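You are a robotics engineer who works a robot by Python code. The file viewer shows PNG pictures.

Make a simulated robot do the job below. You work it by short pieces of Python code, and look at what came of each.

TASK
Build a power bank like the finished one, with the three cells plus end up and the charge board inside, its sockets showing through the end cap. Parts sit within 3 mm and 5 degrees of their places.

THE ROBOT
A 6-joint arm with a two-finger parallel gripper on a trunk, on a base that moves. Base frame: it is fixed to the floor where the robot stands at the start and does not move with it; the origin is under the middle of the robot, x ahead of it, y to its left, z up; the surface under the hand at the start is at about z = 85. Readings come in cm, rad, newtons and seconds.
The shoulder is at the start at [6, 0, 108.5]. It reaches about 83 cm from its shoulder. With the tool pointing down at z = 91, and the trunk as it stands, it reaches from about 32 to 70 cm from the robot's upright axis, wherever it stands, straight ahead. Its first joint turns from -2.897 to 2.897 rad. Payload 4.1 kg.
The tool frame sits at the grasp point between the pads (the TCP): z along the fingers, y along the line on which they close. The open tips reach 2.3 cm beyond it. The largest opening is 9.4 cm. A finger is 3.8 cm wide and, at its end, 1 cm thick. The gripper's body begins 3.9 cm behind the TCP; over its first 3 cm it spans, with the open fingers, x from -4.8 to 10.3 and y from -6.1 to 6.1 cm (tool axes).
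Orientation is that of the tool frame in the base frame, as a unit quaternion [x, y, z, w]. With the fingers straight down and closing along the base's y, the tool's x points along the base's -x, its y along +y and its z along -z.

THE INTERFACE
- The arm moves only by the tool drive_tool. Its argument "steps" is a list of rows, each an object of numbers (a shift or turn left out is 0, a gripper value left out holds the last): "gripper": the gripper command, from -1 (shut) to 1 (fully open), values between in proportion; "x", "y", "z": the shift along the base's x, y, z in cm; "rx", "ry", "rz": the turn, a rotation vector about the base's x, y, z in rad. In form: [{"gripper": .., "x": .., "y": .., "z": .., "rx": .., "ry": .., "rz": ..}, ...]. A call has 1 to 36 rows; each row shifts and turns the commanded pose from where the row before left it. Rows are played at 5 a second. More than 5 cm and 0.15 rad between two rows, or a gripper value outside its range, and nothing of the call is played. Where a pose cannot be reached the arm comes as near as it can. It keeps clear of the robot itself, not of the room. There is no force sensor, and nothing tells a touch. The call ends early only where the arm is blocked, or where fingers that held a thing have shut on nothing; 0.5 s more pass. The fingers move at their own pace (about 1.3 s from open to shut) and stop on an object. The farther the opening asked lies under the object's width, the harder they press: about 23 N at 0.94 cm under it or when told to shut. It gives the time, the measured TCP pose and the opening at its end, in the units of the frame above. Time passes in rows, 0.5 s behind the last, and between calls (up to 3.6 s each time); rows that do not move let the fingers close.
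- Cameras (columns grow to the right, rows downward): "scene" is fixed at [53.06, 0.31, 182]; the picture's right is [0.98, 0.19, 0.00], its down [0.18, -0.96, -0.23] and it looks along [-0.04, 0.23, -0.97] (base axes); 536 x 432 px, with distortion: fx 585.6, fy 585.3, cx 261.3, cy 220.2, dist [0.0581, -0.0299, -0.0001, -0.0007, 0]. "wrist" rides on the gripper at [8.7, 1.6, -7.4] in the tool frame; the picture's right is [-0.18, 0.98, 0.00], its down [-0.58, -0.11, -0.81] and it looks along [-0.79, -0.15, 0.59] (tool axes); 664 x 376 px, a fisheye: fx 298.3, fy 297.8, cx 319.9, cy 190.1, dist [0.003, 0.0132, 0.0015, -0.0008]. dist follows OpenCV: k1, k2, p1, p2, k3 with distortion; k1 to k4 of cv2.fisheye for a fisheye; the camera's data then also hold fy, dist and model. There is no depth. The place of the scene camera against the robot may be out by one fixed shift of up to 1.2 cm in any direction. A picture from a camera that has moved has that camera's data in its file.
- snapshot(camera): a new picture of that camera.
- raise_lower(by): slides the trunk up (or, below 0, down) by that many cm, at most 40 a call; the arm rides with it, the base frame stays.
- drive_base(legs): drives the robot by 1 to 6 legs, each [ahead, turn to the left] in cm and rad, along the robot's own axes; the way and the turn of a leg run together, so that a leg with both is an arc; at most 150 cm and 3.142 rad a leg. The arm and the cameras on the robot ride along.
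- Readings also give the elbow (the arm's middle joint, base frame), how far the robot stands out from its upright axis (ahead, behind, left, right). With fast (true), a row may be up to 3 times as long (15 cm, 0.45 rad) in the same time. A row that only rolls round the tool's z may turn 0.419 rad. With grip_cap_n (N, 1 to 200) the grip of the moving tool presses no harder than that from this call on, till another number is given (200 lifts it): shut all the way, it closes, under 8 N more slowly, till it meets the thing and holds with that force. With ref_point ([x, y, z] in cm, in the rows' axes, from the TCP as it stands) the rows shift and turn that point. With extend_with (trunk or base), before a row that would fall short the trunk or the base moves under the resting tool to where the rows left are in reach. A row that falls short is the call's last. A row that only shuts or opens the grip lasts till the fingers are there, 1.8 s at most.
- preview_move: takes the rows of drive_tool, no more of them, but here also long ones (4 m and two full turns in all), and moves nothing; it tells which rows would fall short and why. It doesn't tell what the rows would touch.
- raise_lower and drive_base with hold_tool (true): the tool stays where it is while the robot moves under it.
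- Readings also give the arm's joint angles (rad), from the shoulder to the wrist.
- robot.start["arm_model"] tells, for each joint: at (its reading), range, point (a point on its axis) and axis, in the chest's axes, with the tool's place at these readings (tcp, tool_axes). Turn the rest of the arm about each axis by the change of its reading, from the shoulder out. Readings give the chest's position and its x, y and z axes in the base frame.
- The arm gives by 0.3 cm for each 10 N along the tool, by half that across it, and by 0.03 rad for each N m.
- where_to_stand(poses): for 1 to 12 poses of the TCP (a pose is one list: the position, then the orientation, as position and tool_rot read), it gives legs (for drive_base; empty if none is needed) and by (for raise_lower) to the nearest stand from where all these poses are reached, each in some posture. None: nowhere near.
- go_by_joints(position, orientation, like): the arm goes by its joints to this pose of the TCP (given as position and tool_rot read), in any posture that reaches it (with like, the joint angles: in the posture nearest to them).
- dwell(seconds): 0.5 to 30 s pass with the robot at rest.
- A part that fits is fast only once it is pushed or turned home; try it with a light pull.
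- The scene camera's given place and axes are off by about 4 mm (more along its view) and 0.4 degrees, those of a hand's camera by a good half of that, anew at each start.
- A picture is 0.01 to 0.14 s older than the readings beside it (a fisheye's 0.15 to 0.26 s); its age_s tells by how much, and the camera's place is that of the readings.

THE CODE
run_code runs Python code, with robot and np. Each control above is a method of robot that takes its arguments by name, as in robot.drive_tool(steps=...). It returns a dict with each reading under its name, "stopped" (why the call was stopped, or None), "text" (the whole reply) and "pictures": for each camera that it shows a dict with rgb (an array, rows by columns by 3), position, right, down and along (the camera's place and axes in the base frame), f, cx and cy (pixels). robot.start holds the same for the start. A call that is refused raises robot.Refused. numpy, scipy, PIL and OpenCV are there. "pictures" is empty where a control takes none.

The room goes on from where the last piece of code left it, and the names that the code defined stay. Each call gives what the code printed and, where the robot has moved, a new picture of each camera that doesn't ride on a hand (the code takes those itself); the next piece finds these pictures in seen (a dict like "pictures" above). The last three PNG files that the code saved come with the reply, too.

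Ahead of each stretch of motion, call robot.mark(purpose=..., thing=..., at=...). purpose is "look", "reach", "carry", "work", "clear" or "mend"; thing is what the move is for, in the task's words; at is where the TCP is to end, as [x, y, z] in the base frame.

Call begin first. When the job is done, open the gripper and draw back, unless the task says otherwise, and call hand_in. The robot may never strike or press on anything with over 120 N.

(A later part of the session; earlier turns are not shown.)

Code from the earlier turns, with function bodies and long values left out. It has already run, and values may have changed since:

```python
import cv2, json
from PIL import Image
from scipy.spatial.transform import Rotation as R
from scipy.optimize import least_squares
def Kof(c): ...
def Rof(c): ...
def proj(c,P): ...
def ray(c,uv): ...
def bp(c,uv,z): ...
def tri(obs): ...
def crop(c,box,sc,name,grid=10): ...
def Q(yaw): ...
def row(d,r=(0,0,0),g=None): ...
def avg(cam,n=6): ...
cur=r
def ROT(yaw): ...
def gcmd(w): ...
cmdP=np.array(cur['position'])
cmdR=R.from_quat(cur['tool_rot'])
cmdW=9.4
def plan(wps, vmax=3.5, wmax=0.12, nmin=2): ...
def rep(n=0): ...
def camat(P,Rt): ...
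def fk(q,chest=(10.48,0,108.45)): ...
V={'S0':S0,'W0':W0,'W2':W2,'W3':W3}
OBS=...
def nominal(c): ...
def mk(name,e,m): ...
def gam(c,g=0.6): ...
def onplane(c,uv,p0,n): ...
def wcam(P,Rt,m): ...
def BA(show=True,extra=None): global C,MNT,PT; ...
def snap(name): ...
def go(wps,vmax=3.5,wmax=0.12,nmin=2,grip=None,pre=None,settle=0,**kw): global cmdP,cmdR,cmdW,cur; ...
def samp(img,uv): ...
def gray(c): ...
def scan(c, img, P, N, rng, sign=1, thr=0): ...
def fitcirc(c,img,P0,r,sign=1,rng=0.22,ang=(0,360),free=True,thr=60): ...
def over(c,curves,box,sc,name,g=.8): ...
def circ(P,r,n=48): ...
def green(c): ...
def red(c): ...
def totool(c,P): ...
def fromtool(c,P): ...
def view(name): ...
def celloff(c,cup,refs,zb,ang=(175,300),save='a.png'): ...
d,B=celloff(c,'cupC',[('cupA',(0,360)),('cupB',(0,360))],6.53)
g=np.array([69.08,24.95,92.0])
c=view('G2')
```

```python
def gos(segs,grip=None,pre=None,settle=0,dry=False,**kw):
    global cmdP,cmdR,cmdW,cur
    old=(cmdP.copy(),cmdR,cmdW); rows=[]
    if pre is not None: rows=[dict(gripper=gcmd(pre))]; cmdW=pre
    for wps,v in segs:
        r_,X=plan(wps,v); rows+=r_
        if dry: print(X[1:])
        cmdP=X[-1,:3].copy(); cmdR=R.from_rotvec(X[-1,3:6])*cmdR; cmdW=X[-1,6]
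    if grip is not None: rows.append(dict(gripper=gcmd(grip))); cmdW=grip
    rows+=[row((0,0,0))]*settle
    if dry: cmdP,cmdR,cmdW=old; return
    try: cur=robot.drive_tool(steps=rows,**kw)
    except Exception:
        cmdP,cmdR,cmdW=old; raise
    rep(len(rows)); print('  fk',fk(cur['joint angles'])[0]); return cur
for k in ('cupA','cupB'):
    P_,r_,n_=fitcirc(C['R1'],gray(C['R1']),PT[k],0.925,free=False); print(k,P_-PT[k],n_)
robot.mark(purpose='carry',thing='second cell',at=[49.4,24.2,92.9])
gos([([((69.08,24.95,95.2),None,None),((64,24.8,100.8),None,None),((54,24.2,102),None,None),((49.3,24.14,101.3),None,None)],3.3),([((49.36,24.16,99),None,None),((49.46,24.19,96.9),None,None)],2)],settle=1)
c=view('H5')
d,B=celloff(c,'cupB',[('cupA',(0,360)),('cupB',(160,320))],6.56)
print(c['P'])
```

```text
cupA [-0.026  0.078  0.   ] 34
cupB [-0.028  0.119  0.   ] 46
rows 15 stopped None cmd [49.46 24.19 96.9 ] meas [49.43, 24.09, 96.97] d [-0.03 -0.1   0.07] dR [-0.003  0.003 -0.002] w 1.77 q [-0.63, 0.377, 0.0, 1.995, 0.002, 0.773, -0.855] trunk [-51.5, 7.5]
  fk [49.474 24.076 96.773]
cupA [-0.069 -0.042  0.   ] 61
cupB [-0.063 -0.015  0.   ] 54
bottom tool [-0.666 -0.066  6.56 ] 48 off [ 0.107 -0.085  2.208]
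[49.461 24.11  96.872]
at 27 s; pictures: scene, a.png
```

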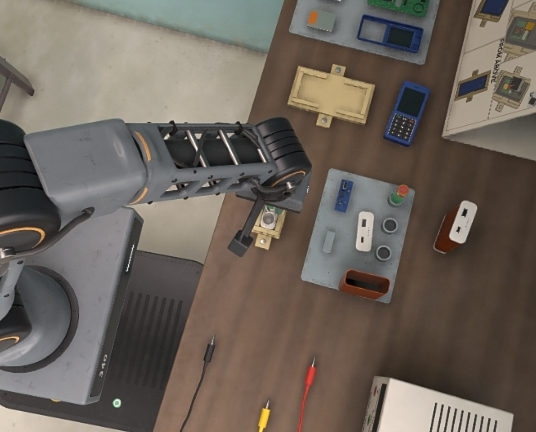

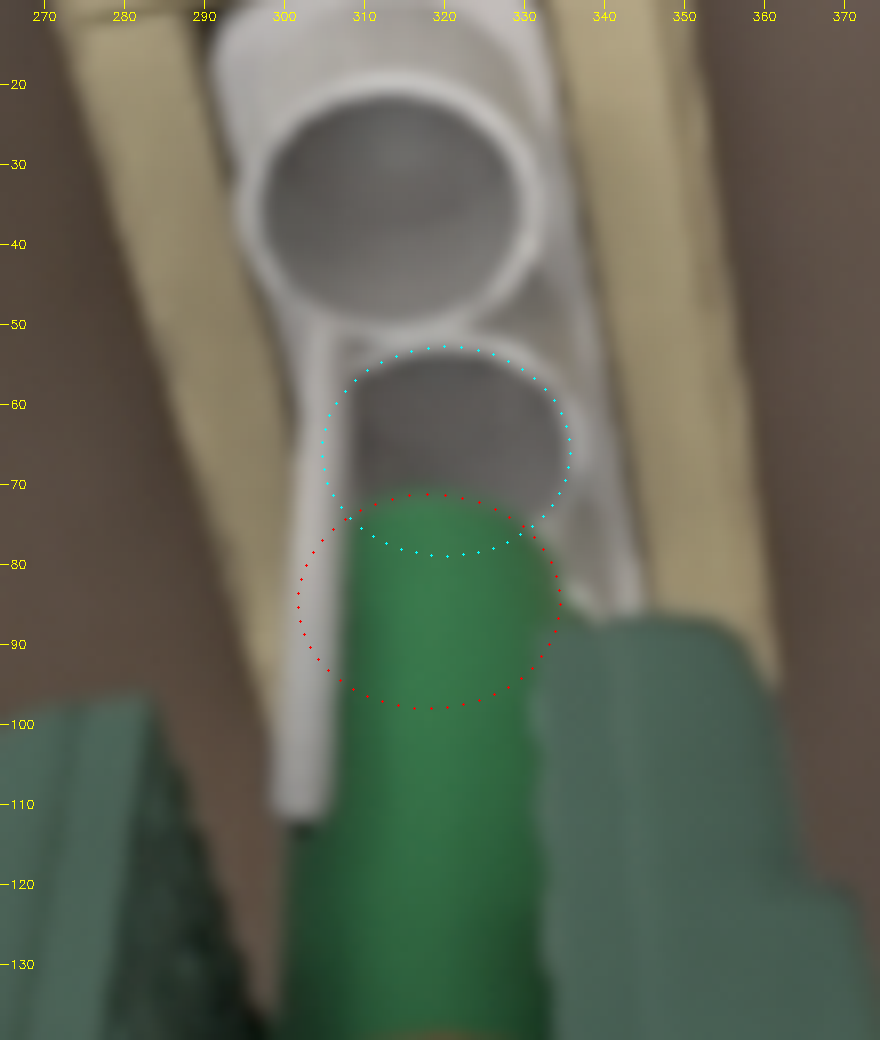

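```python
dd=np.array([fk(v['q'])[0]-v['nom'][0] for v in V.values() if 'q' in v]); print(dd.mean(0),dd.std(0))
FKB=dd.mean(0)
nominal0=nominal
def nominal(c):
    P,Rt=nominal0(c)
    if 'q' in c:
        a,b=fk(c['q']); P=0.35*P+0.65*(a-FKB); Rt=R.concatenate([Rt,b]).mean()
    return P,Rt
go([(cmdP+[-0.07,0.05,-1.65],None,None)],vmax=1,settle=1)
c=view('H6')
d,B=celloff(c,'cupB',[('cupA',(0,360))],6.56)
print(c['P'])
```

```text
[ 0.01  -0.025 -0.006] [0.032 0.03  0.038]
rows 5 stopped None cmd [49.39 24.24 95.25] meas [49.51, 24.35, 95.16] d [ 0.12  0.11 -0.09] dR [-0.003  0.003 -0.002] w 1.77 q [-0.635, 0.415, 0.0, 2.0, 0.002, 0.73, -0.85] trunk [-51.5, 7.5]
  fk [49.422 24.291 95.089]
cupA [-0.052 -0.09   0.   ] 60
bottom tool [-0.658 -0.039  6.56 ] 51 off [0.034 0.173 0.429]
[49.432 24.313 95.093]
at 28 s; pictures: scene, a.png
```

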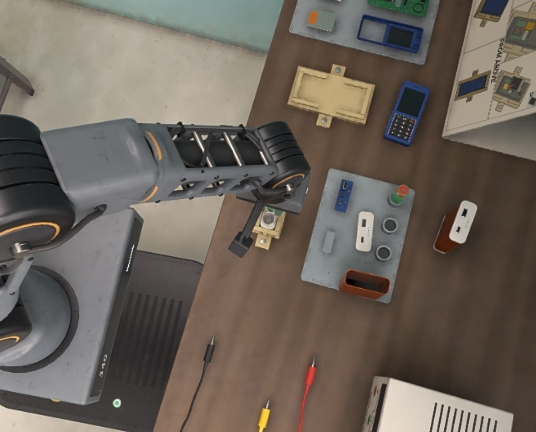

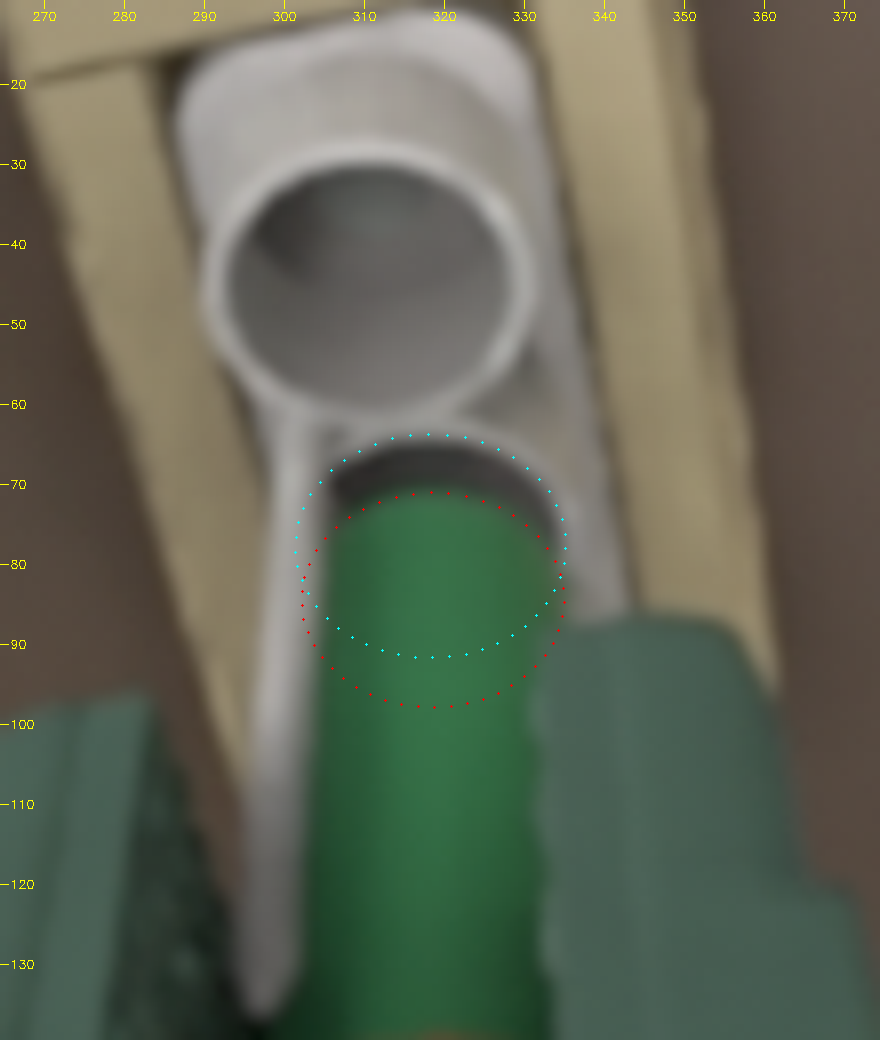

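```python
go([(cmdP+[-0.02,-0.14,-0.25],None,None)],vmax=1,settle=1)
c=view('H7')
d,B=celloff(c,'cupB',[('cupA',(0,360))],6.56)
print(c['P'])
```

```text
rows 3 stopped None cmd [49.37 24.1  95.  ] meas [49.49, 24.2, 94.84] d [ 0.12  0.1  -0.16] dR [-0.001  0.001 -0.002] w 1.77 q [-0.632, 0.419, 0.0, 2.004, 0.002, 0.723, -0.853] trunk [-51.5, 7.5]
  fk [49.421 24.137 94.825]
cupA [-0.109 -0.143  0.   ] 60
bottom tool [-0.654 -0.035  6.56 ] 54 off [0.082 0.072 0.203]
[49.425 24.16  94.866]
at 29 s; pictures: scene, a.png
```

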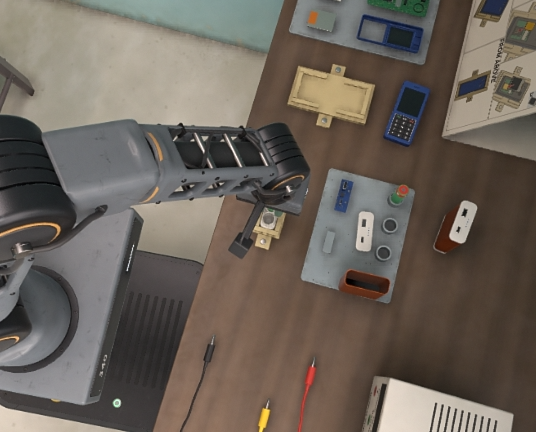

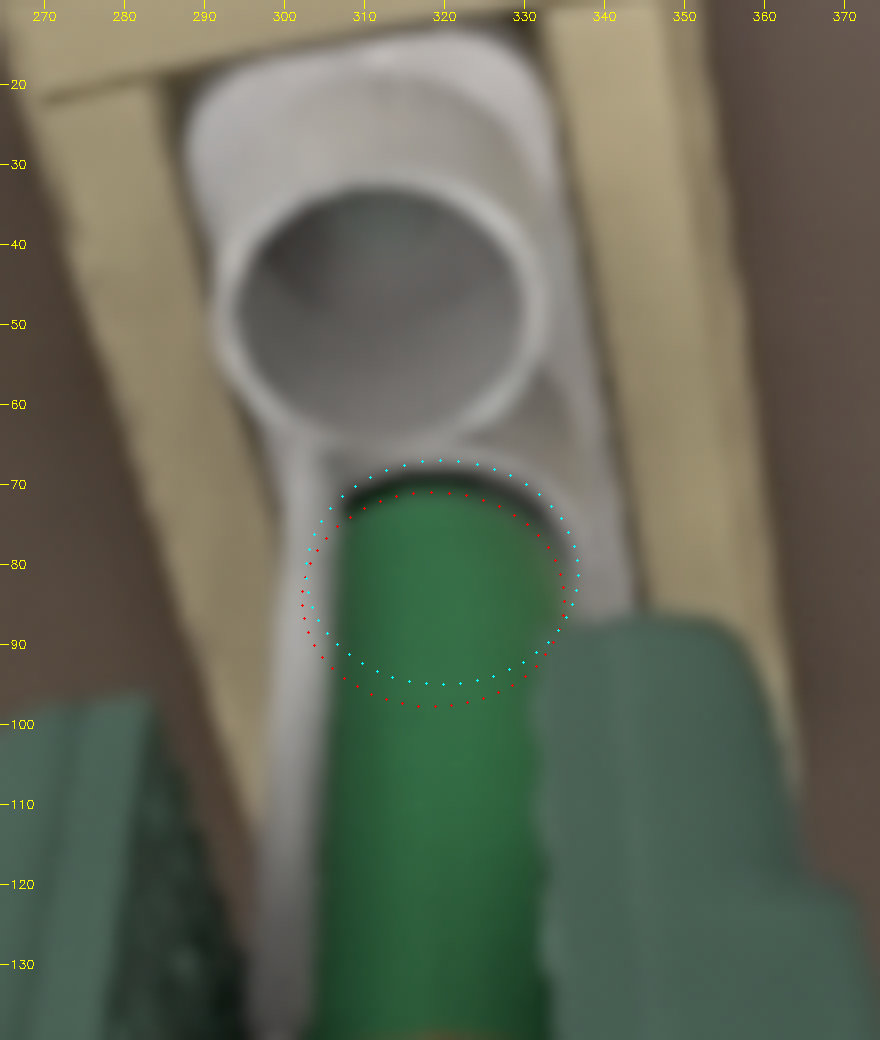

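```python
def raw(ds,settle=0,**kw):
    global cur,cmdP,cmdR
    rows=[row(x[:3],x[3:] if len(x)>3 else (0,0,0)) for x in ds]+[row((0,0,0))]*settle
    cur=robot.drive_tool(steps=rows,**kw)
    for x in ds:
        cmdP=cmdP+x[:3]
        if len(x)>3: cmdR=R.from_rotvec(x[3:])*cmdR
    rep(len(rows)); print('  fk',fk(cur['joint angles'])[0])
raw([(-0.06,-0.07,-0.03),(0,0,-0.17),(0,0,-0.3),(0,0,-0.3)])
c=view('H8')
crop(gam(c,.8),(255,10,385,200),6,'a.png');
P_,r_,n_=fitcirc(c,gray(c),PT['cupA'],0.925,free=False); print(P_-PT['cupA'],n_,totool(c,P_))
```

```text
rows 4 stopped None cmd [49.31 24.03 94.2 ] meas [49.44, 24.11, 94.1] d [ 0.13  0.08 -0.1 ] dR [ 0.003  0.003 -0.002] w 1.77 q [-0.628, 0.431, 0.0, 2.012, 0.005, 0.7, -0.859] trunk [-51.5, 7.5]
  fk [49.426 23.981 94.138]
[-0.059 -0.147  0.   ] 57 [ 1.418 -0.031  6.007]
at 30 s; pictures: scene, a.png
```

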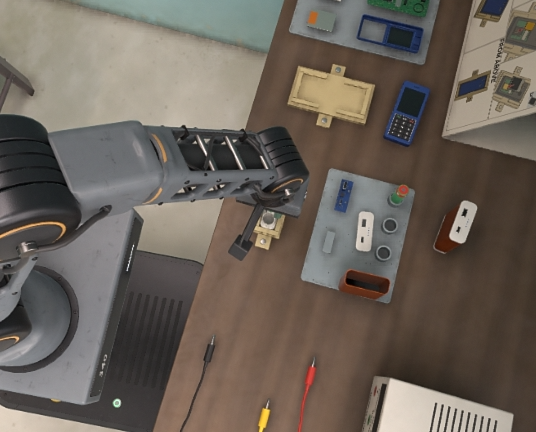

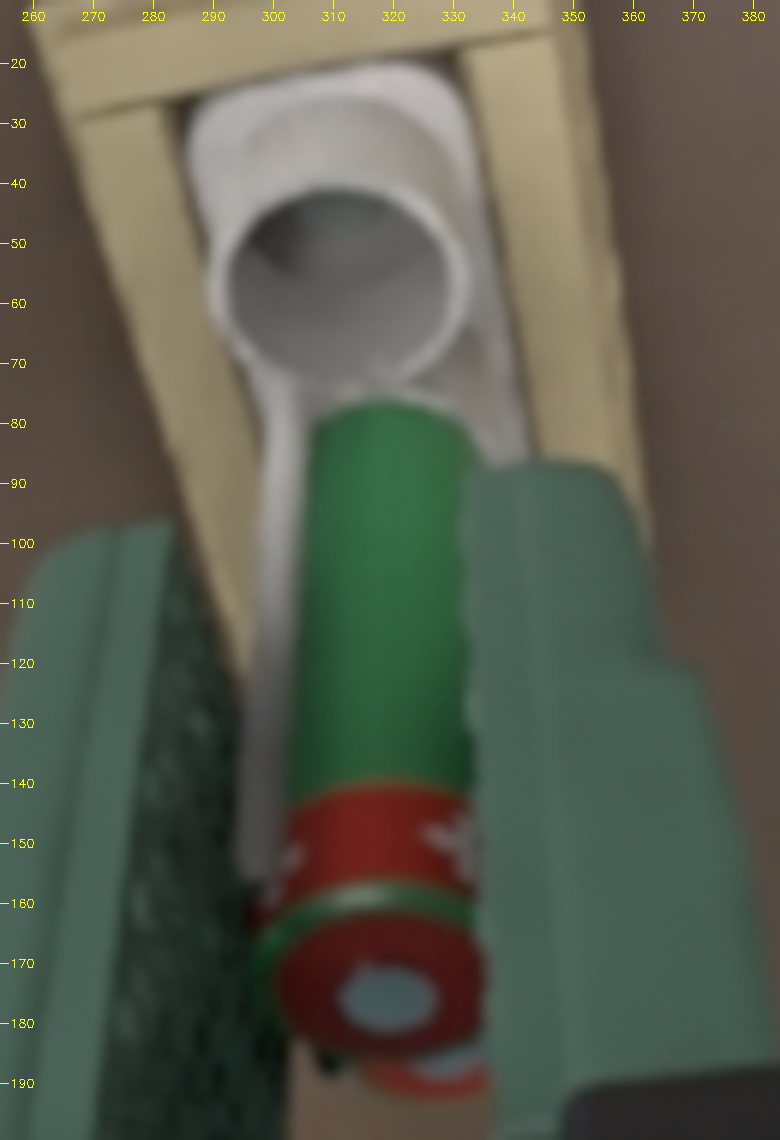

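```python
robot.mark(purpose='work',thing='second cell',at=[49.35,24.05,92.9])
go([(cmdP+[0,0,-1.6],None,None)],vmax=.8)
c=view('H9')
crop(gam(c,.8),(255,10,385,220),5,'a.png');
P_,r_,n_=fitcirc(c,gray(c),PT['cupA'],0.925,free=False); print(P_-PT['cupA'],n_,totool(c,P_))
```

```text
rows 4 stopped None cmd [49.31 24.03 92.6 ] meas [49.35, 24.13, 92.98] d [0.04 0.1  0.38] dR [ 0.001  0.001 -0.002] w 1.77 q [-0.63, 0.459, 0.0, 2.014, 0.003, 0.67, -0.857] trunk [-51.5, 7.5]
  fk [49.417 24.045 92.947]
[-0.046 -0.074  0.   ] 58 [ 1.398 -0.04   4.823]
at 31 s; pictures: scene, a.png
```

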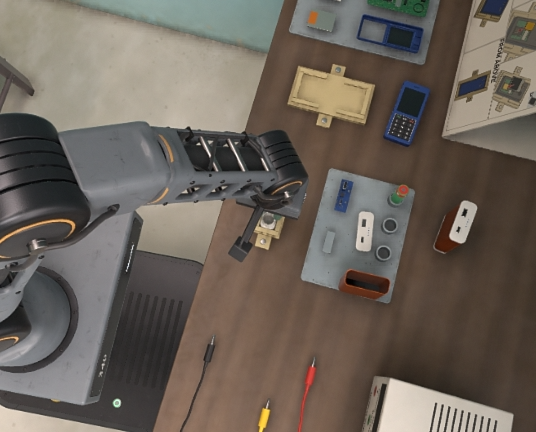

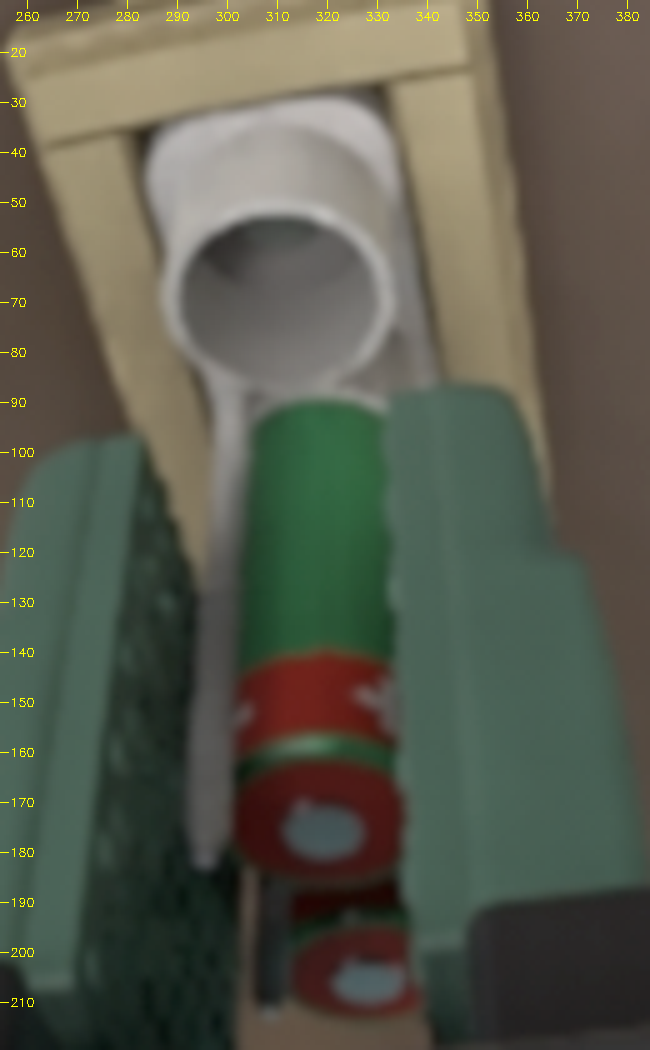

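```python
robot.mark(purpose='clear',thing='second cell',at=[49.3,24.0,97])
go([(cmdP+[0.1,0,4.4],None,None)],vmax=2.5,pre=3.2)
c=view('R2')
crop(gam(c,.8),(255,0,385,190),5,'c.png');
g=np.array([69.49,29.74,92.0])
robot.mark(purpose='reach',thing='third cell',at=g.tolist())
go([((58,26.5,98),None,None),((g[0]-1,g[1]-.2,96.8),None,None),((g[0],g[1],95),None,None),(g,None,None)],vmax=3,grip=0)
c=view('G3')
crop(gam(c,.8),(0,0,664,376),2,'a.png',50);
crop(gam(c,.8),(440,0,540,110),9,'b.png');
print(proj(c,PT['c1']))
P_,r_,n_=fitcirc(C['R2'],gray(C['R2']),PT['cupA'],0.925,free=False); print(P_-PT['cupA'],n_)
```

```text
rows 5 stopped None cmd [49.41 24.03 97.  ] meas [49.44, 24.1, 96.82] d [ 0.03  0.07 -0.18] dR [ 0.001  0.001 -0.002] w 3.17 q [-0.63, 0.374, 0.0, 1.998, 0.005, 0.77, -0.857] trunk [-51.5, 7.5]
  fk [49.428 24.089 96.818]
rows 11 stopped None cmd [69.49 29.74 92.  ] meas [69.64, 29.65, 91.85] d [ 0.15 -0.09 -0.15] dR [ 0.001  0.001 -0.002] w 1.77 q [-0.51, 1.054, 0.0, 0.958, 0.003, 1.131, -0.976] trunk [-51.5, 7.5]
  fk [69.622 29.77  91.924]
[322.3   175.155]
[-0.054 -0.059  0.   ] 59
at 37 s; pictures: scene, c.png, a.png, b.png
```

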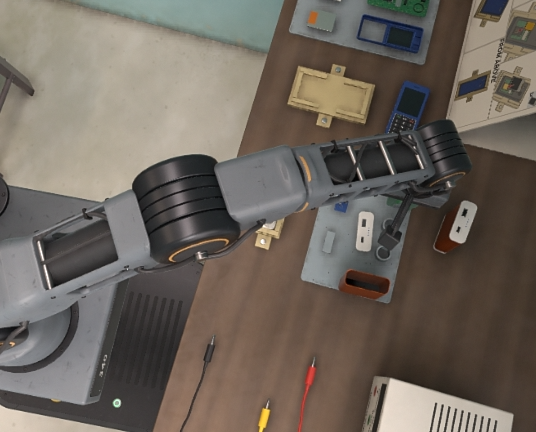

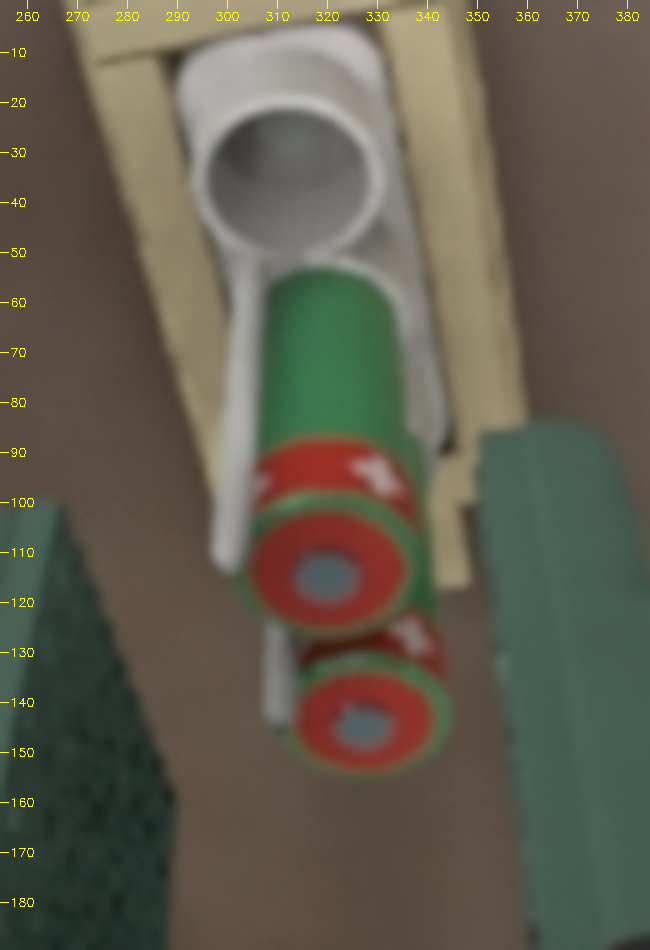

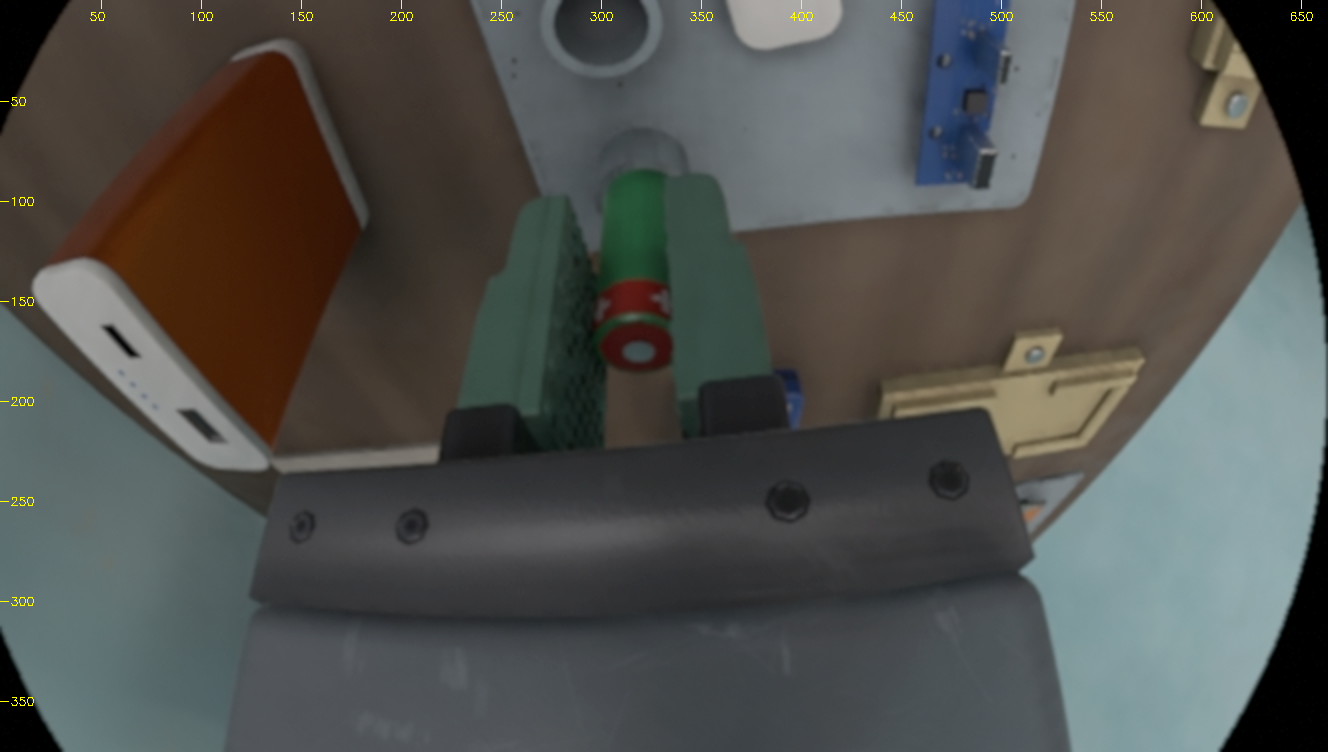

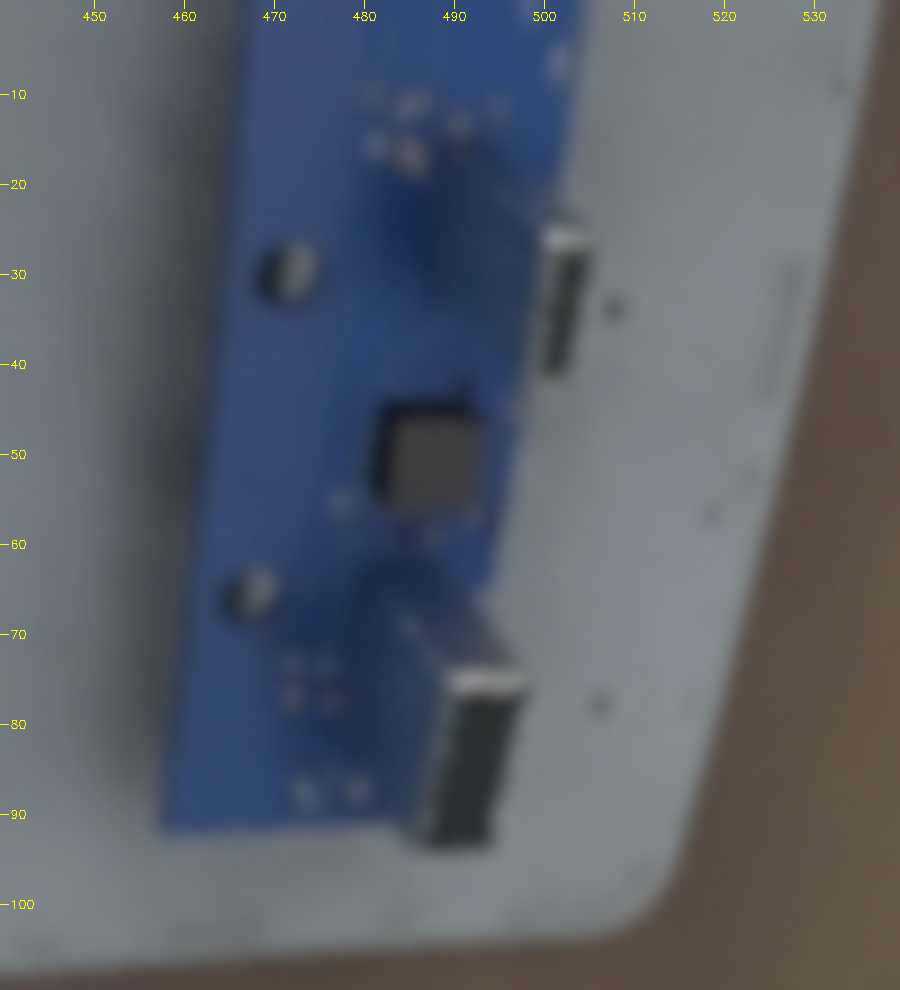

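```python
robot.mark(purpose='carry',thing='third cell',at=[49.2,22.0,92.9])
sg=[([((69.52,29.74,95.2),None,None),((64,26.5,97.6),None,None),((54,21.2,97.6),None,None),((49.8,21.1,97.3),None,None)],3.3),([((49.24,21.92,96.7),None,None)],2)]
gos(sg,dry=True)
gos(sg,settle=1)
c=view('H10')
d,B=celloff(c,'cupA',[('cupA',(150,370))],6.53)
print(c['P'])
```

```text
[[69.513 29.74  93.443  0.     0.     0.     0.   ]
 [69.474 29.713 95.448  0.     0.     0.     0.   ]
 [67.4   28.476 96.901  0.     0.     0.     0.   ]
 [64.259 26.646 97.594  0.     0.     0.     0.   ]
 [61.672 24.992 97.6    0.     0.     0.     0.   ]
 [59.033 23.164 97.6    0.     0.     0.     0.   ]
 [56.307 21.713 97.6    0.     0.     0.     0.   ]
 [53.466 21.178 97.591  0.     0.     0.     0.   ]
 [51.046 21.11  97.416  0.     0.     0.     0.   ]
 [49.8   21.1   97.3    0.     0.     0.     0.   ]]
[[49.66  21.305 97.15   0.     0.     0.     0.   ]
 [49.38  21.715 96.85   0.     0.     0.     0.   ]
 [49.24  21.92  96.7    0.     0.     0.     0.   ]]
rows 14 stopped None cmd [49.24 21.92 96.7 ] meas [49.28, 21.89, 96.66] d [ 0.04 -0.03 -0.04] dR [ 0.001  0.001 -0.002] w 1.74 q [-0.586, 0.346, 0.0, 2.053, 0.003, 0.744, -0.901] trunk [-51.5, 7.5]
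  fk [49.308 21.823 96.525]
cupA [-0.066  0.044  0.   ] 59
bottom tool [-0.566  0.017  6.53 ] 55 off [ 0.006 -0.385  1.885]
[49.269 21.859 96.541]
at 40 s; pictures: scene, a.png
```

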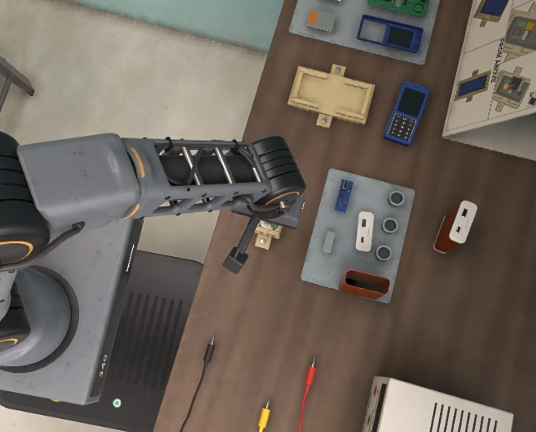

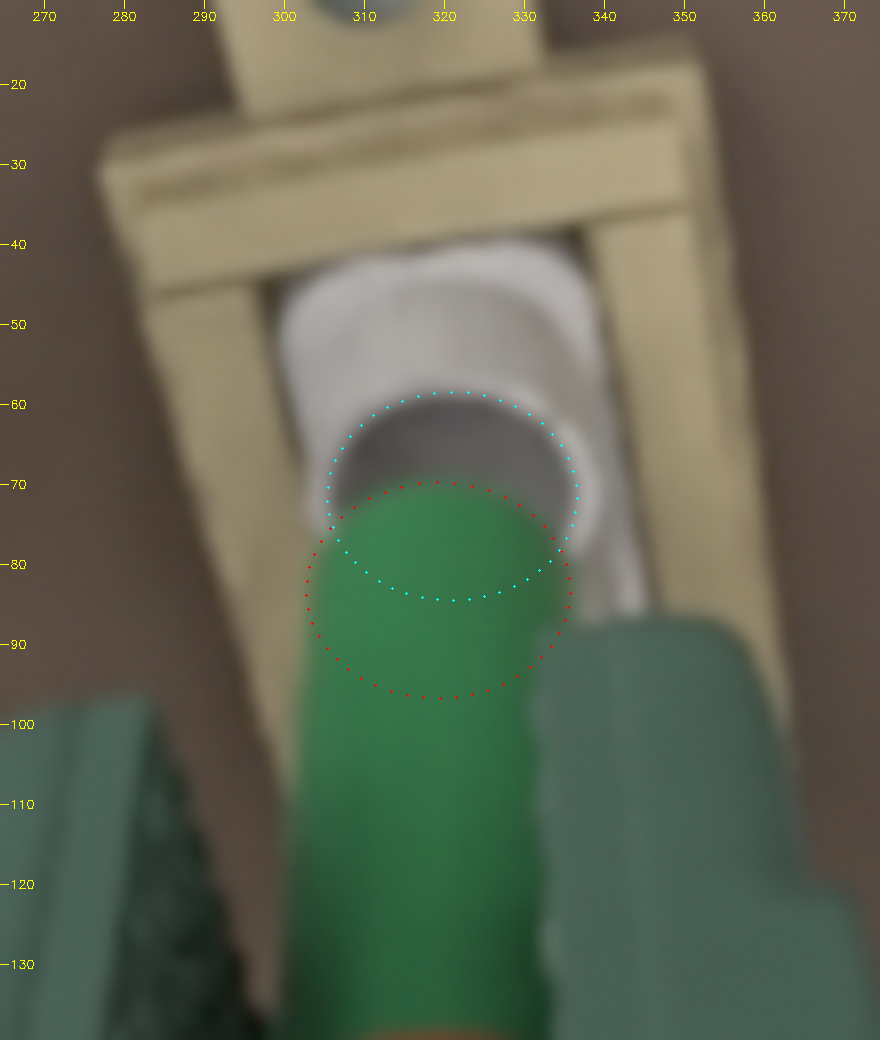

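```python
go([(cmdP+[0.01,0.29,-1.55],None,None)],vmax=1,settle=1)
c=view('H11')
d,B=celloff(c,'cupA',[('cupA',(190,340))],6.53)
print(c['P'])
```

```text
rows 5 stopped None cmd [49.25 22.21 95.15] meas [49.39, 22.16, 94.97] d [ 0.14 -0.05 -0.18] dR [0.003 0.003 0.   ] w 1.74 q [-0.592, 0.386, 0.0, 2.053, 0.005, 0.705, -0.895] trunk [-51.5, 7.5]
  fk [49.315 22.139 94.943]
cupA [-0.047 -0.153  0.   ] 61
bottom tool [-0.556  0.021  6.53 ] 58 off [0.048 0.132 0.286]
[49.343 22.187 94.942]
at 41 s; pictures: scene, a.png
```

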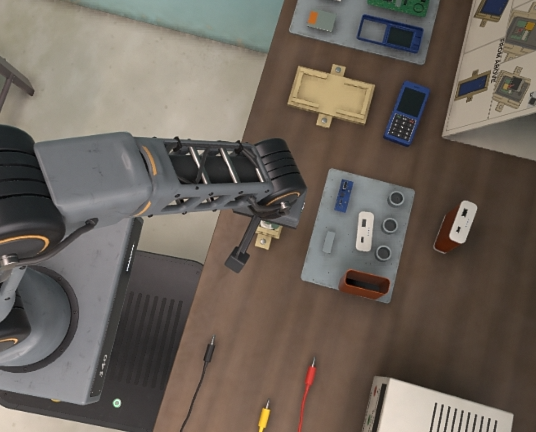

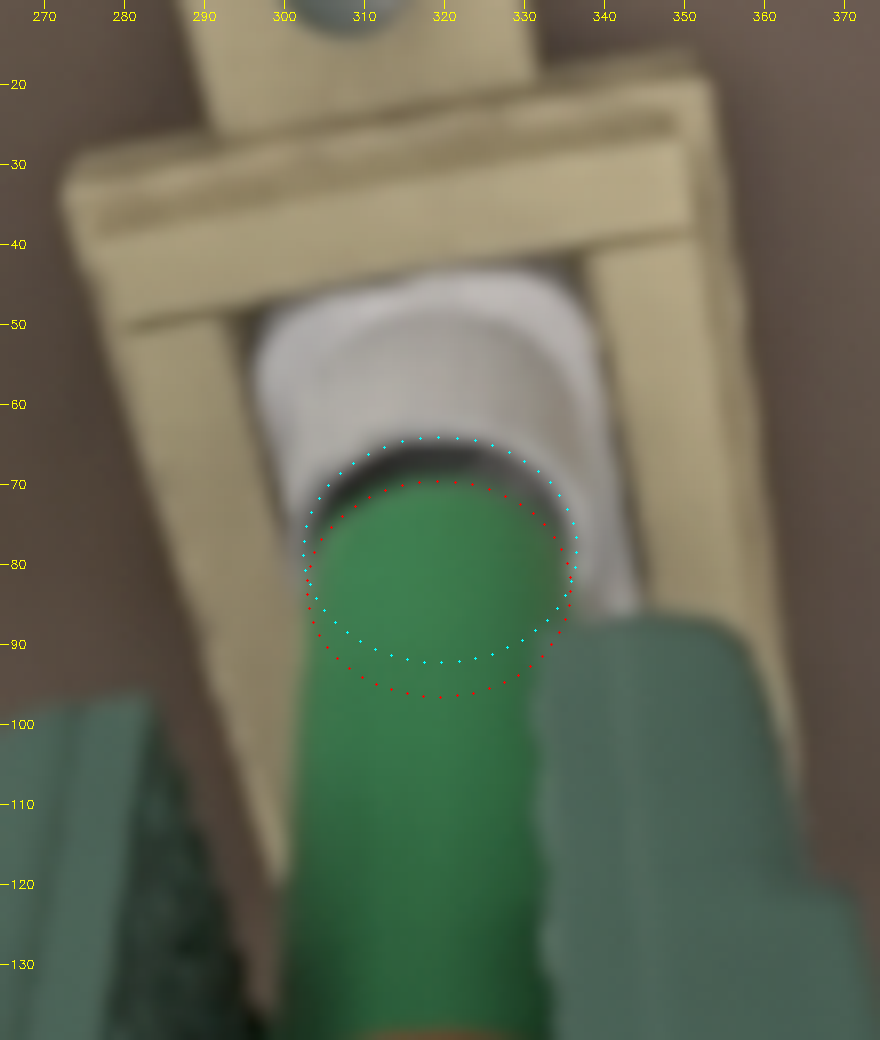

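```python
crop(gam(c,.8),(0,0,332,240),4,'a.png',20);
def ortho(c,P,half,res,img=None,yaw=0):
    n=int(round(half/res)); a=np.arange(-n,n+1)*res; X,Y=np.meshgrid(a,-a)
    G=np.stack([X*np.cos(yaw)-Y*np.sin(yaw),X*np.sin(yaw)+Y*np.cos(yaw),0*X],-1)+P; uv=proj(c,G).astype(np.float32)
    return cv2.remap(c['rgb'] if img is None else img,uv[...,0],uv[...,1],cv2.INTER_CUBIC),uv
o1,_=ortho(gam(C['H1']),np.array([62,30,85.38]),18,0.05); o2,_=ortho(gam(C['H11']),np.array([62,30,85.38]),18,0.05)
Image.fromarray(np.hstack([o1,o2])).save('b.png')
```

```text
at 41 s; pictures: a.png, b.png
```

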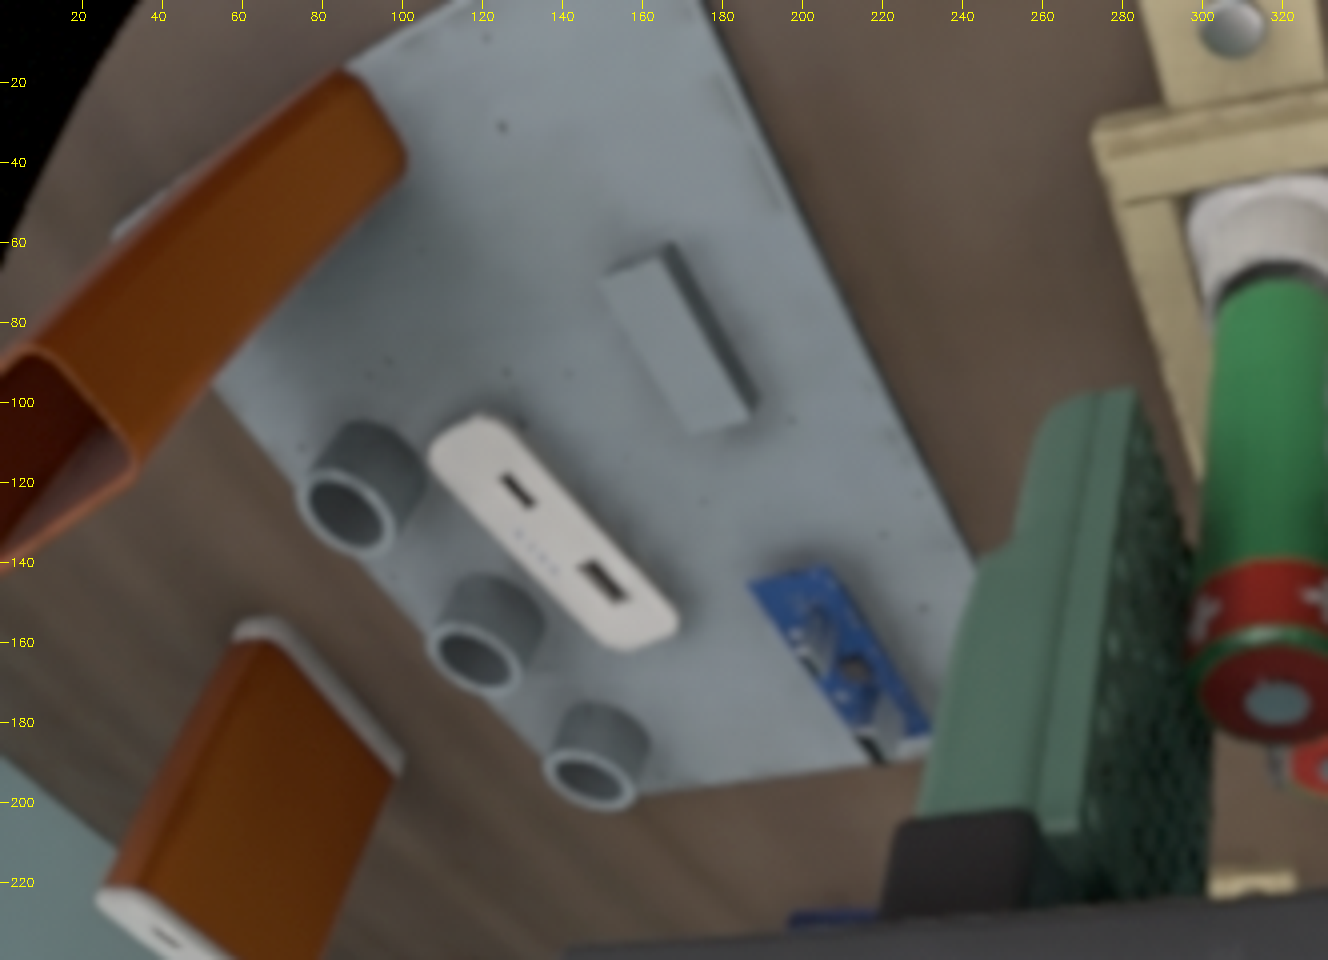

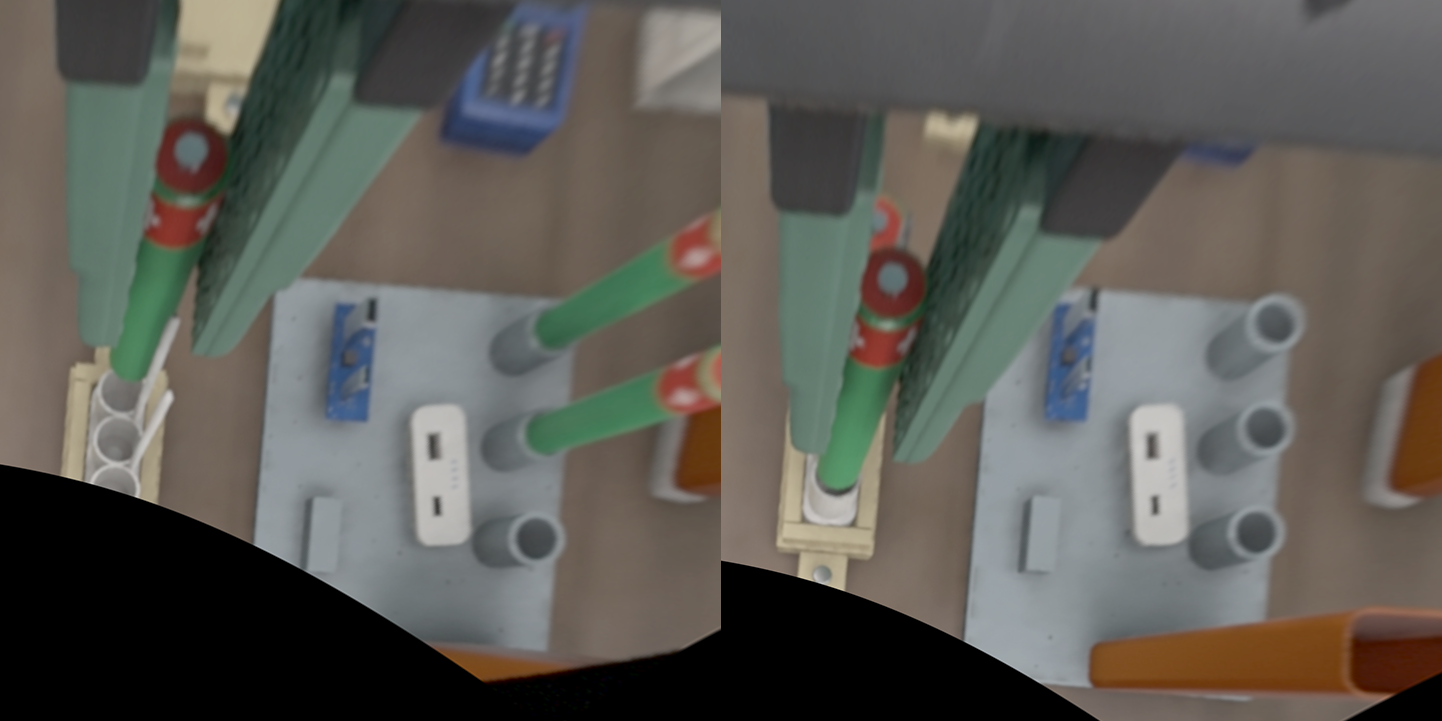

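```python
def match(ref,uvref,c,P,half,search=0.45,res=0.03):
    Pr=bp(ref,uvref,P[2])
    a,ua=ortho(ref,Pr,half,res,gray(ref).astype(np.float32)); b,ub=ortho(c,Pr,half+search,res,gray(c).astype(np.float32))
    if ub[...,1].min()<0 or ub[...,0].min()<0 or ub[...,0].max()>663: return None,0
    M=cv2.matchTemplate(b,a,cv2.TM_CCOEFF_NORMED); i,j=np.unravel_index(M.argmax(),M.shape)
    if not(0<i<M.shape[0]-1 and 0<j<M.shape[1]-1): return None,0
    gx=(M[i,j+1]-M[i,j-1])/2; gy=(M[i+1,j]-M[i-1,j])/2
    H=np.array([[M[i,j+1]+M[i,j-1]-2*M[i,j],(M[i+1,j+1]+M[i-1,j-1]-M[i+1,j-1]-M[i-1,j+1])/4],[0,M[i+1,j]+M[i-1,j]-2*M[i,j]]]); H[1,0]=H[0,1]
    e=np.clip(-np.linalg.solve(H,[gx,gy]),-1,1); m=(M.shape[0]-1)/2
    return proj(c,Pr+np.array([j+e[0]-m,-(i+e[1]-m),0])*res),M[i,j]
LM={ # name:(ref view, uv, z, half)
'capC':('H11',(129.0,122.0),86.09,.8),'capA':('H11',(150.3,144.8),86.09,.9),'sp1':('H11',(230.5,151.3),85.38,.3),'sp3':('H11',(175.5,124.3),85.38,.3),
'bpm':('H11',(186.3,145.3),86.11,.4),'bmm':('H11',(206.5,141),86.11,.4),'sp4':('H11',(125.3,31),85.38,.35),'sp5':('H11',(220.3,133),85.38,.3),
'h3':('H11',(85.8,127.3),87.1,1.1),'h2':('H11',(117.8,163.8),87.1,1.1),'h1':('H11',(146.8,194.3),87.1,1.1),'blk':('H11',(165.3,62.8),85.95,.35),
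'jg1':('H11',(292,48.3),86.6,.35),'jg2':('H11',(337.3,40.2),86.6,.3),'screw2':('H11',(307.5,6.5),85.55,.3),'finC':('H1',(17.3,195.3),93.83,.7),'finA':('H1',(36.5,212.5),93.83,.8),'screwP':('W3',(405.8,183.8),85.55,.7)}
def track(v,thr=0.85):
    o=OBS.setdefault(v,{})
    for k,(rv,uv,z,h) in LM.items():
        u,sc=match(C[rv],uv,C[v],np.array([0,0,PT[k][2] if k in PT else z]),h)
        if sc>thr: o[k]=tuple(u)
    return list(o)
HV=['H1','H2','H3','H4','R1','H5','H6','H7','H8','H9','R2','H10','H11']
for v in HV:
    V[v].pop('nom',None); print(v,track(v))
for v in ('W4','G1'): V[v].pop('nom',None)
import time; t0=time.time()
BA(); print(time.time()-t0)
```

```text
H1 ['cupB', 'cupC', 'post2', 'post1', 'capC', 'capA', 'c2', 'c1', 'cupA', 'sp1', 'sp3', 'bpm', 'bmm', 'bmp', 'finC', 'finA', 'sp5', 'h3']
H2 ['capC', 'capA', 'sp1', 'sp3', 'bpm', 'sp5', 'h3', 'finA']
H3 ['capC', 'capA', 'sp1', 'sp3', 'bpm', 'sp5', 'h3', 'finA']
H4 ['capC', 'capA', 'sp1', 'sp3', 'bpm', 'bmm', 'sp5', 'h3', 'blk', 'finA']
R1 ['sp1', 'sp3', 'bpm', 'bmm', 'sp5']
H5 ['capC', 'capA', 'sp1', 'sp3', 'bpm', 'bmm', 'sp5', 'h3', 'h2', 'blk', 'finC', 'finA']
H6 ['capC', 'capA', 'sp1', 'sp3', 'bpm', 'bmm', 'sp5', 'h3', 'h2', 'blk']
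H7 ['capC', 'capA', 'sp1', 'sp3', 'bpm', 'bmm', 'sp5', 'h3', 'h2', 'blk', 'jg1', 'finC', 'finA']
H8 ['capC', 'capA', 'sp1', 'sp3', 'bpm', 'bmm', 'sp5', 'h3', 'h2', 'blk', 'jg1', 'finC', 'finA']
H9 ['capC', 'capA', 'sp1', 'sp3', 'bpm', 'bmm', 'sp4', 'sp5', 'h3', 'h2', 'blk', 'jg1', 'jg2', 'finC', 'finA']
R2 ['capC', 'capA', 'sp1', 'sp3', 'bpm', 'bmm', 'sp5', 'h3', 'h2', 'blk', 'finC', 'finA', 'screwP']
H10 ['capC', 'capA', 'sp1', 'sp3', 'bpm', 'sp4', 'sp5', 'h3', 'h2', 'h1', 'blk', 'jg1', 'jg2', 'finC', 'finA', 'screwP']
H11 ['capC', 'capA', 'sp1', 'sp3', 'bpm', 'bmm', 'sp4', 'sp5', 'h3', 'h2', 'h1', 'blk', 'jg1', 'jg2']
mount [-0.229  0.134 -0.033 -0.001 -0.001  0.     0.002 -0.056 -0.214 -0.033
  0.138  0.001] 
sd [0.067 0.031 0.08  0.002 0.002 0.002 0.002 0.706 0.559 0.024 0.029 0.048] 
fing [ 0.17   0.002  0.383 -0.607  0.267  0.186  0.024 -0.281  0.09   0.88
  0.164 -0.096]
W2 [-0.048 -0.129 -0.032 -0.001  0.     0.   ] rms 0.21 sp1 0.46
W3 [-0.036  0.011 -0.005  0.     0.001 -0.   ] rms 0.27 bpm 0.52
S0 [-0.677  0.142 -1.039 -0.    -0.     0.001] rms 0.15 hole2 0.37
W0 [-0.041  0.017  0.011  0.     0.     0.001] rms 0.32 finA 0.44
W1 [ 0.037 -0.028 -0.014 -0.001 -0.    -0.001] rms 0.23 finC 0.28
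W4 [ 0.008 -0.02  -0.009  0.    -0.    -0.   ] rms 0.20 bmm 0.44
G1 [ 0.031  0.053  0.028  0.     0.    -0.   ] rms 0.36 sp3 0.82
H1 [ 0.003 -0.022 -0.062 -0.001  0.001  0.   ] rms 0.25 bmm 0.56
H2 [ 0.017 -0.008  0.001  0.     0.    -0.   ] rms 0.15 sp1 0.32
H3 [-0.02   0.024 -0.049  0.     0.001  0.   ] rms 0.21 bpm 0.37
H4 [ 0.016 -0.016 -0.005 -0.    -0.     0.   ] rms 1.41 bmm 4.42
R1 [-0.074 -0.072 -0.148 -0.     0.001 -0.   ] rms 0.36 bmm 0.65
H5 [0.009 0.023 0.001 0.    0.    0.   ] rms 0.17 bmm 0.51
H6 [-0.007  0.006  0.092  0.    -0.    -0.   ] rms 0.28 bmm 0.49
H7 [ 0.065  0.066  0.032  0.    -0.001  0.001] rms 1.22 bmm 4.36
H8 [ 0.002  0.061  0.042  0.    -0.001  0.001] rms 0.13 finC 0.32
H9 [ 0.007 -0.     0.019  0.     0.    -0.   ] rms 1.20 bmm 4.61
R2 [ 0.002 -0.005  0.028 -0.    -0.    -0.   ] rms 0.20 bmm 0.42
H10 [ 0.036 -0.045 -0.077 -0.     0.    -0.   ] rms 0.13 sp5 0.23
H11 [-0.012  0.041  0.146  0.    -0.001  0.   ] rms 0.15 bmm 0.34
blk [58.963 19.472 85.773] [0.083 0.062 0.135]
bmm [59.695 26.713 86.11 ] [0.033 0.061 0.089]
bmp [60.189 32.252 86.114] [0.044 0.077 0.108]
bpm [61.68  26.525 86.146] [0.035 0.062 0.089]
bpp [62.169 32.121 86.113] [0.041 0.084 0.106]
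c1 [69.506 30.346 91.857] [0.047 0.079 0.098]
c2 [69.103 25.56  91.848] [0.045 0.074 0.094]
c3 [68.698 20.794 91.842] [0.046 0.075 0.103]
capA [64.933 25.361 86.099] [0.039 0.066 0.093]
capC [65.086 22.503 86.075] [0.037 0.064 0.091]
cupA [49.32  22.743 88.139] [0.029 0.052 0.083]
cupB [49.496 24.837 88.114] [0.029 0.054 0.084]
cupC [49.668 26.941 88.109] [0.03  0.056 0.085]
finA [78.723 27.783 93.822] [0.068 0.09  0.109]
finC [78.072 24.966 93.819] [0.067 0.086 0.106]
h1 [69.848 30.574 86.737] [1.15  0.847 0.829]
h2 [69.088 25.502 86.974] [0.203 0.115 0.17 ]
h3 [68.668 20.745 86.964] [0.119 0.071 0.121]
hole1 [61.624 30.335 86.177] [0.037 0.072 0.097]
hole2 [61.446 28.311 86.104] [0.037 0.076 0.101]
jg1 [50.518 21.205 86.534] [0.062 0.109 0.256]
jg2 [47.893 21.437 86.487] [0.044 0.241 0.542]
post1 [50.215 25.784 93.764] [0.03  0.056 0.08 ]
post2 [50.053 23.673 93.804] [0.029 0.055 0.08 ]
screw1 [49.995 30.389 85.639] [0.037 0.064 0.093]
screw2 [49.043 19.279 85.519] [0.049 0.078 0.152]
screwP [55.521 42.337 85.635] [0.047 0.099 0.116]
sp1 [58.921 29.059 85.353] [0.036 0.063 0.092]
sp2 [58.634 32.013 85.4  ] [0.044 0.103 0.115]
sp3 [61.879 24.749 85.352] [0.035 0.062 0.089]
sp4 [60.558 16.197 85.377] [0.167 0.062 0.217]
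sp5 [58.693 26.884 85.366] [0.07  0.081 0.126]
4.791971921920776
at 41 s; pictures: none, as the robot has not moved
```

```python
for v in ('H4','H7','H9'): OBS[v].pop('bmm')
def pnp(v,skip=()):
    OBS[v]={k:u for k,u in OBS.get(v,{}).items() if k not in LM}
    track(v); ks=[k for k in OBS[v] if k in PT and k not in skip]
    P=np.array([PT[k] for k in ks]); U=np.array([OBS[v][k] for k in ks])
    so=least_squares(lambda e:np.r_[e/np.array([.08]*3+[.0015]*3),((proj(mk(v,e,MNT),P)-U)/0.2).ravel()],np.zeros(6),loss='cauchy',f_scale=2.5,x_scale='jac')
    C[v]=mk(v,so.x,MNT); n=np.linalg.norm(proj(C[v],P)-U,axis=1)
    for k,x in zip(ks,n):
        if x>1.2: OBS[v].pop(k)
    print('pnp',v,so.x,'P',C[v]['P'],'n',len(ks),'med %.2f max %.2f'%(np.median(n),n.max()))
    return C[v]
for v in ('H10','H11'):
    c=pnp(v); d,B=celloff(c,'cupA',[('cupA',(190,340))],6.53)
for v,cup,refs,zb in (('H2','cupC',[('cupB',(0,360))],6.53),('H7','cupB',[('cupA',(0,360))],6.56)):
    celloff(pnp(v),cup,refs,zb,save='x.jpg')
```

```text
pnp H10 [ 0.041 -0.041 -0.087 -0.     0.    -0.001] P [49.31  21.817 96.454] n 17 med 0.10 max 3.60
cupA [-0.018 -0.024  0.   ] 61
bottom tool [-0.56   0.016  6.53 ] 55 off [ 0.024 -0.335  1.786]
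pnp H11 [-0.022  0.045  0.153 -0.001 -0.001  0.   ] P [49.32  22.232 95.095] n 16 med 0.08 max 0.32
cupA [-0.015 -0.014  0.   ] 61
bottom tool [-0.55   0.022  6.53 ] 58 off [0.027 0.058 0.426]
pnp H2 [ 0.025 -0.006 -0.003  0.001  0.    -0.001] P [49.623 26.393 95.132] n 9 med 0.11 max 4.74
cupB [0.007 0.023 0.   ] 56
bottom tool [-0.67  -0.023  6.53 ] 50 off [0.048 0.075 0.491]
pnp H7 [ 0.063  0.072  0.027  0.    -0.001  0.001] P [49.489 24.232 94.893] n 13 med 0.12 max 4.45
cupA [-0.007 -0.039  0.   ] 60
bottom tool [-0.646 -0.035  6.56 ] 54 off [0.077 0.068 0.218]
at 41 s; pictures: a.png
```

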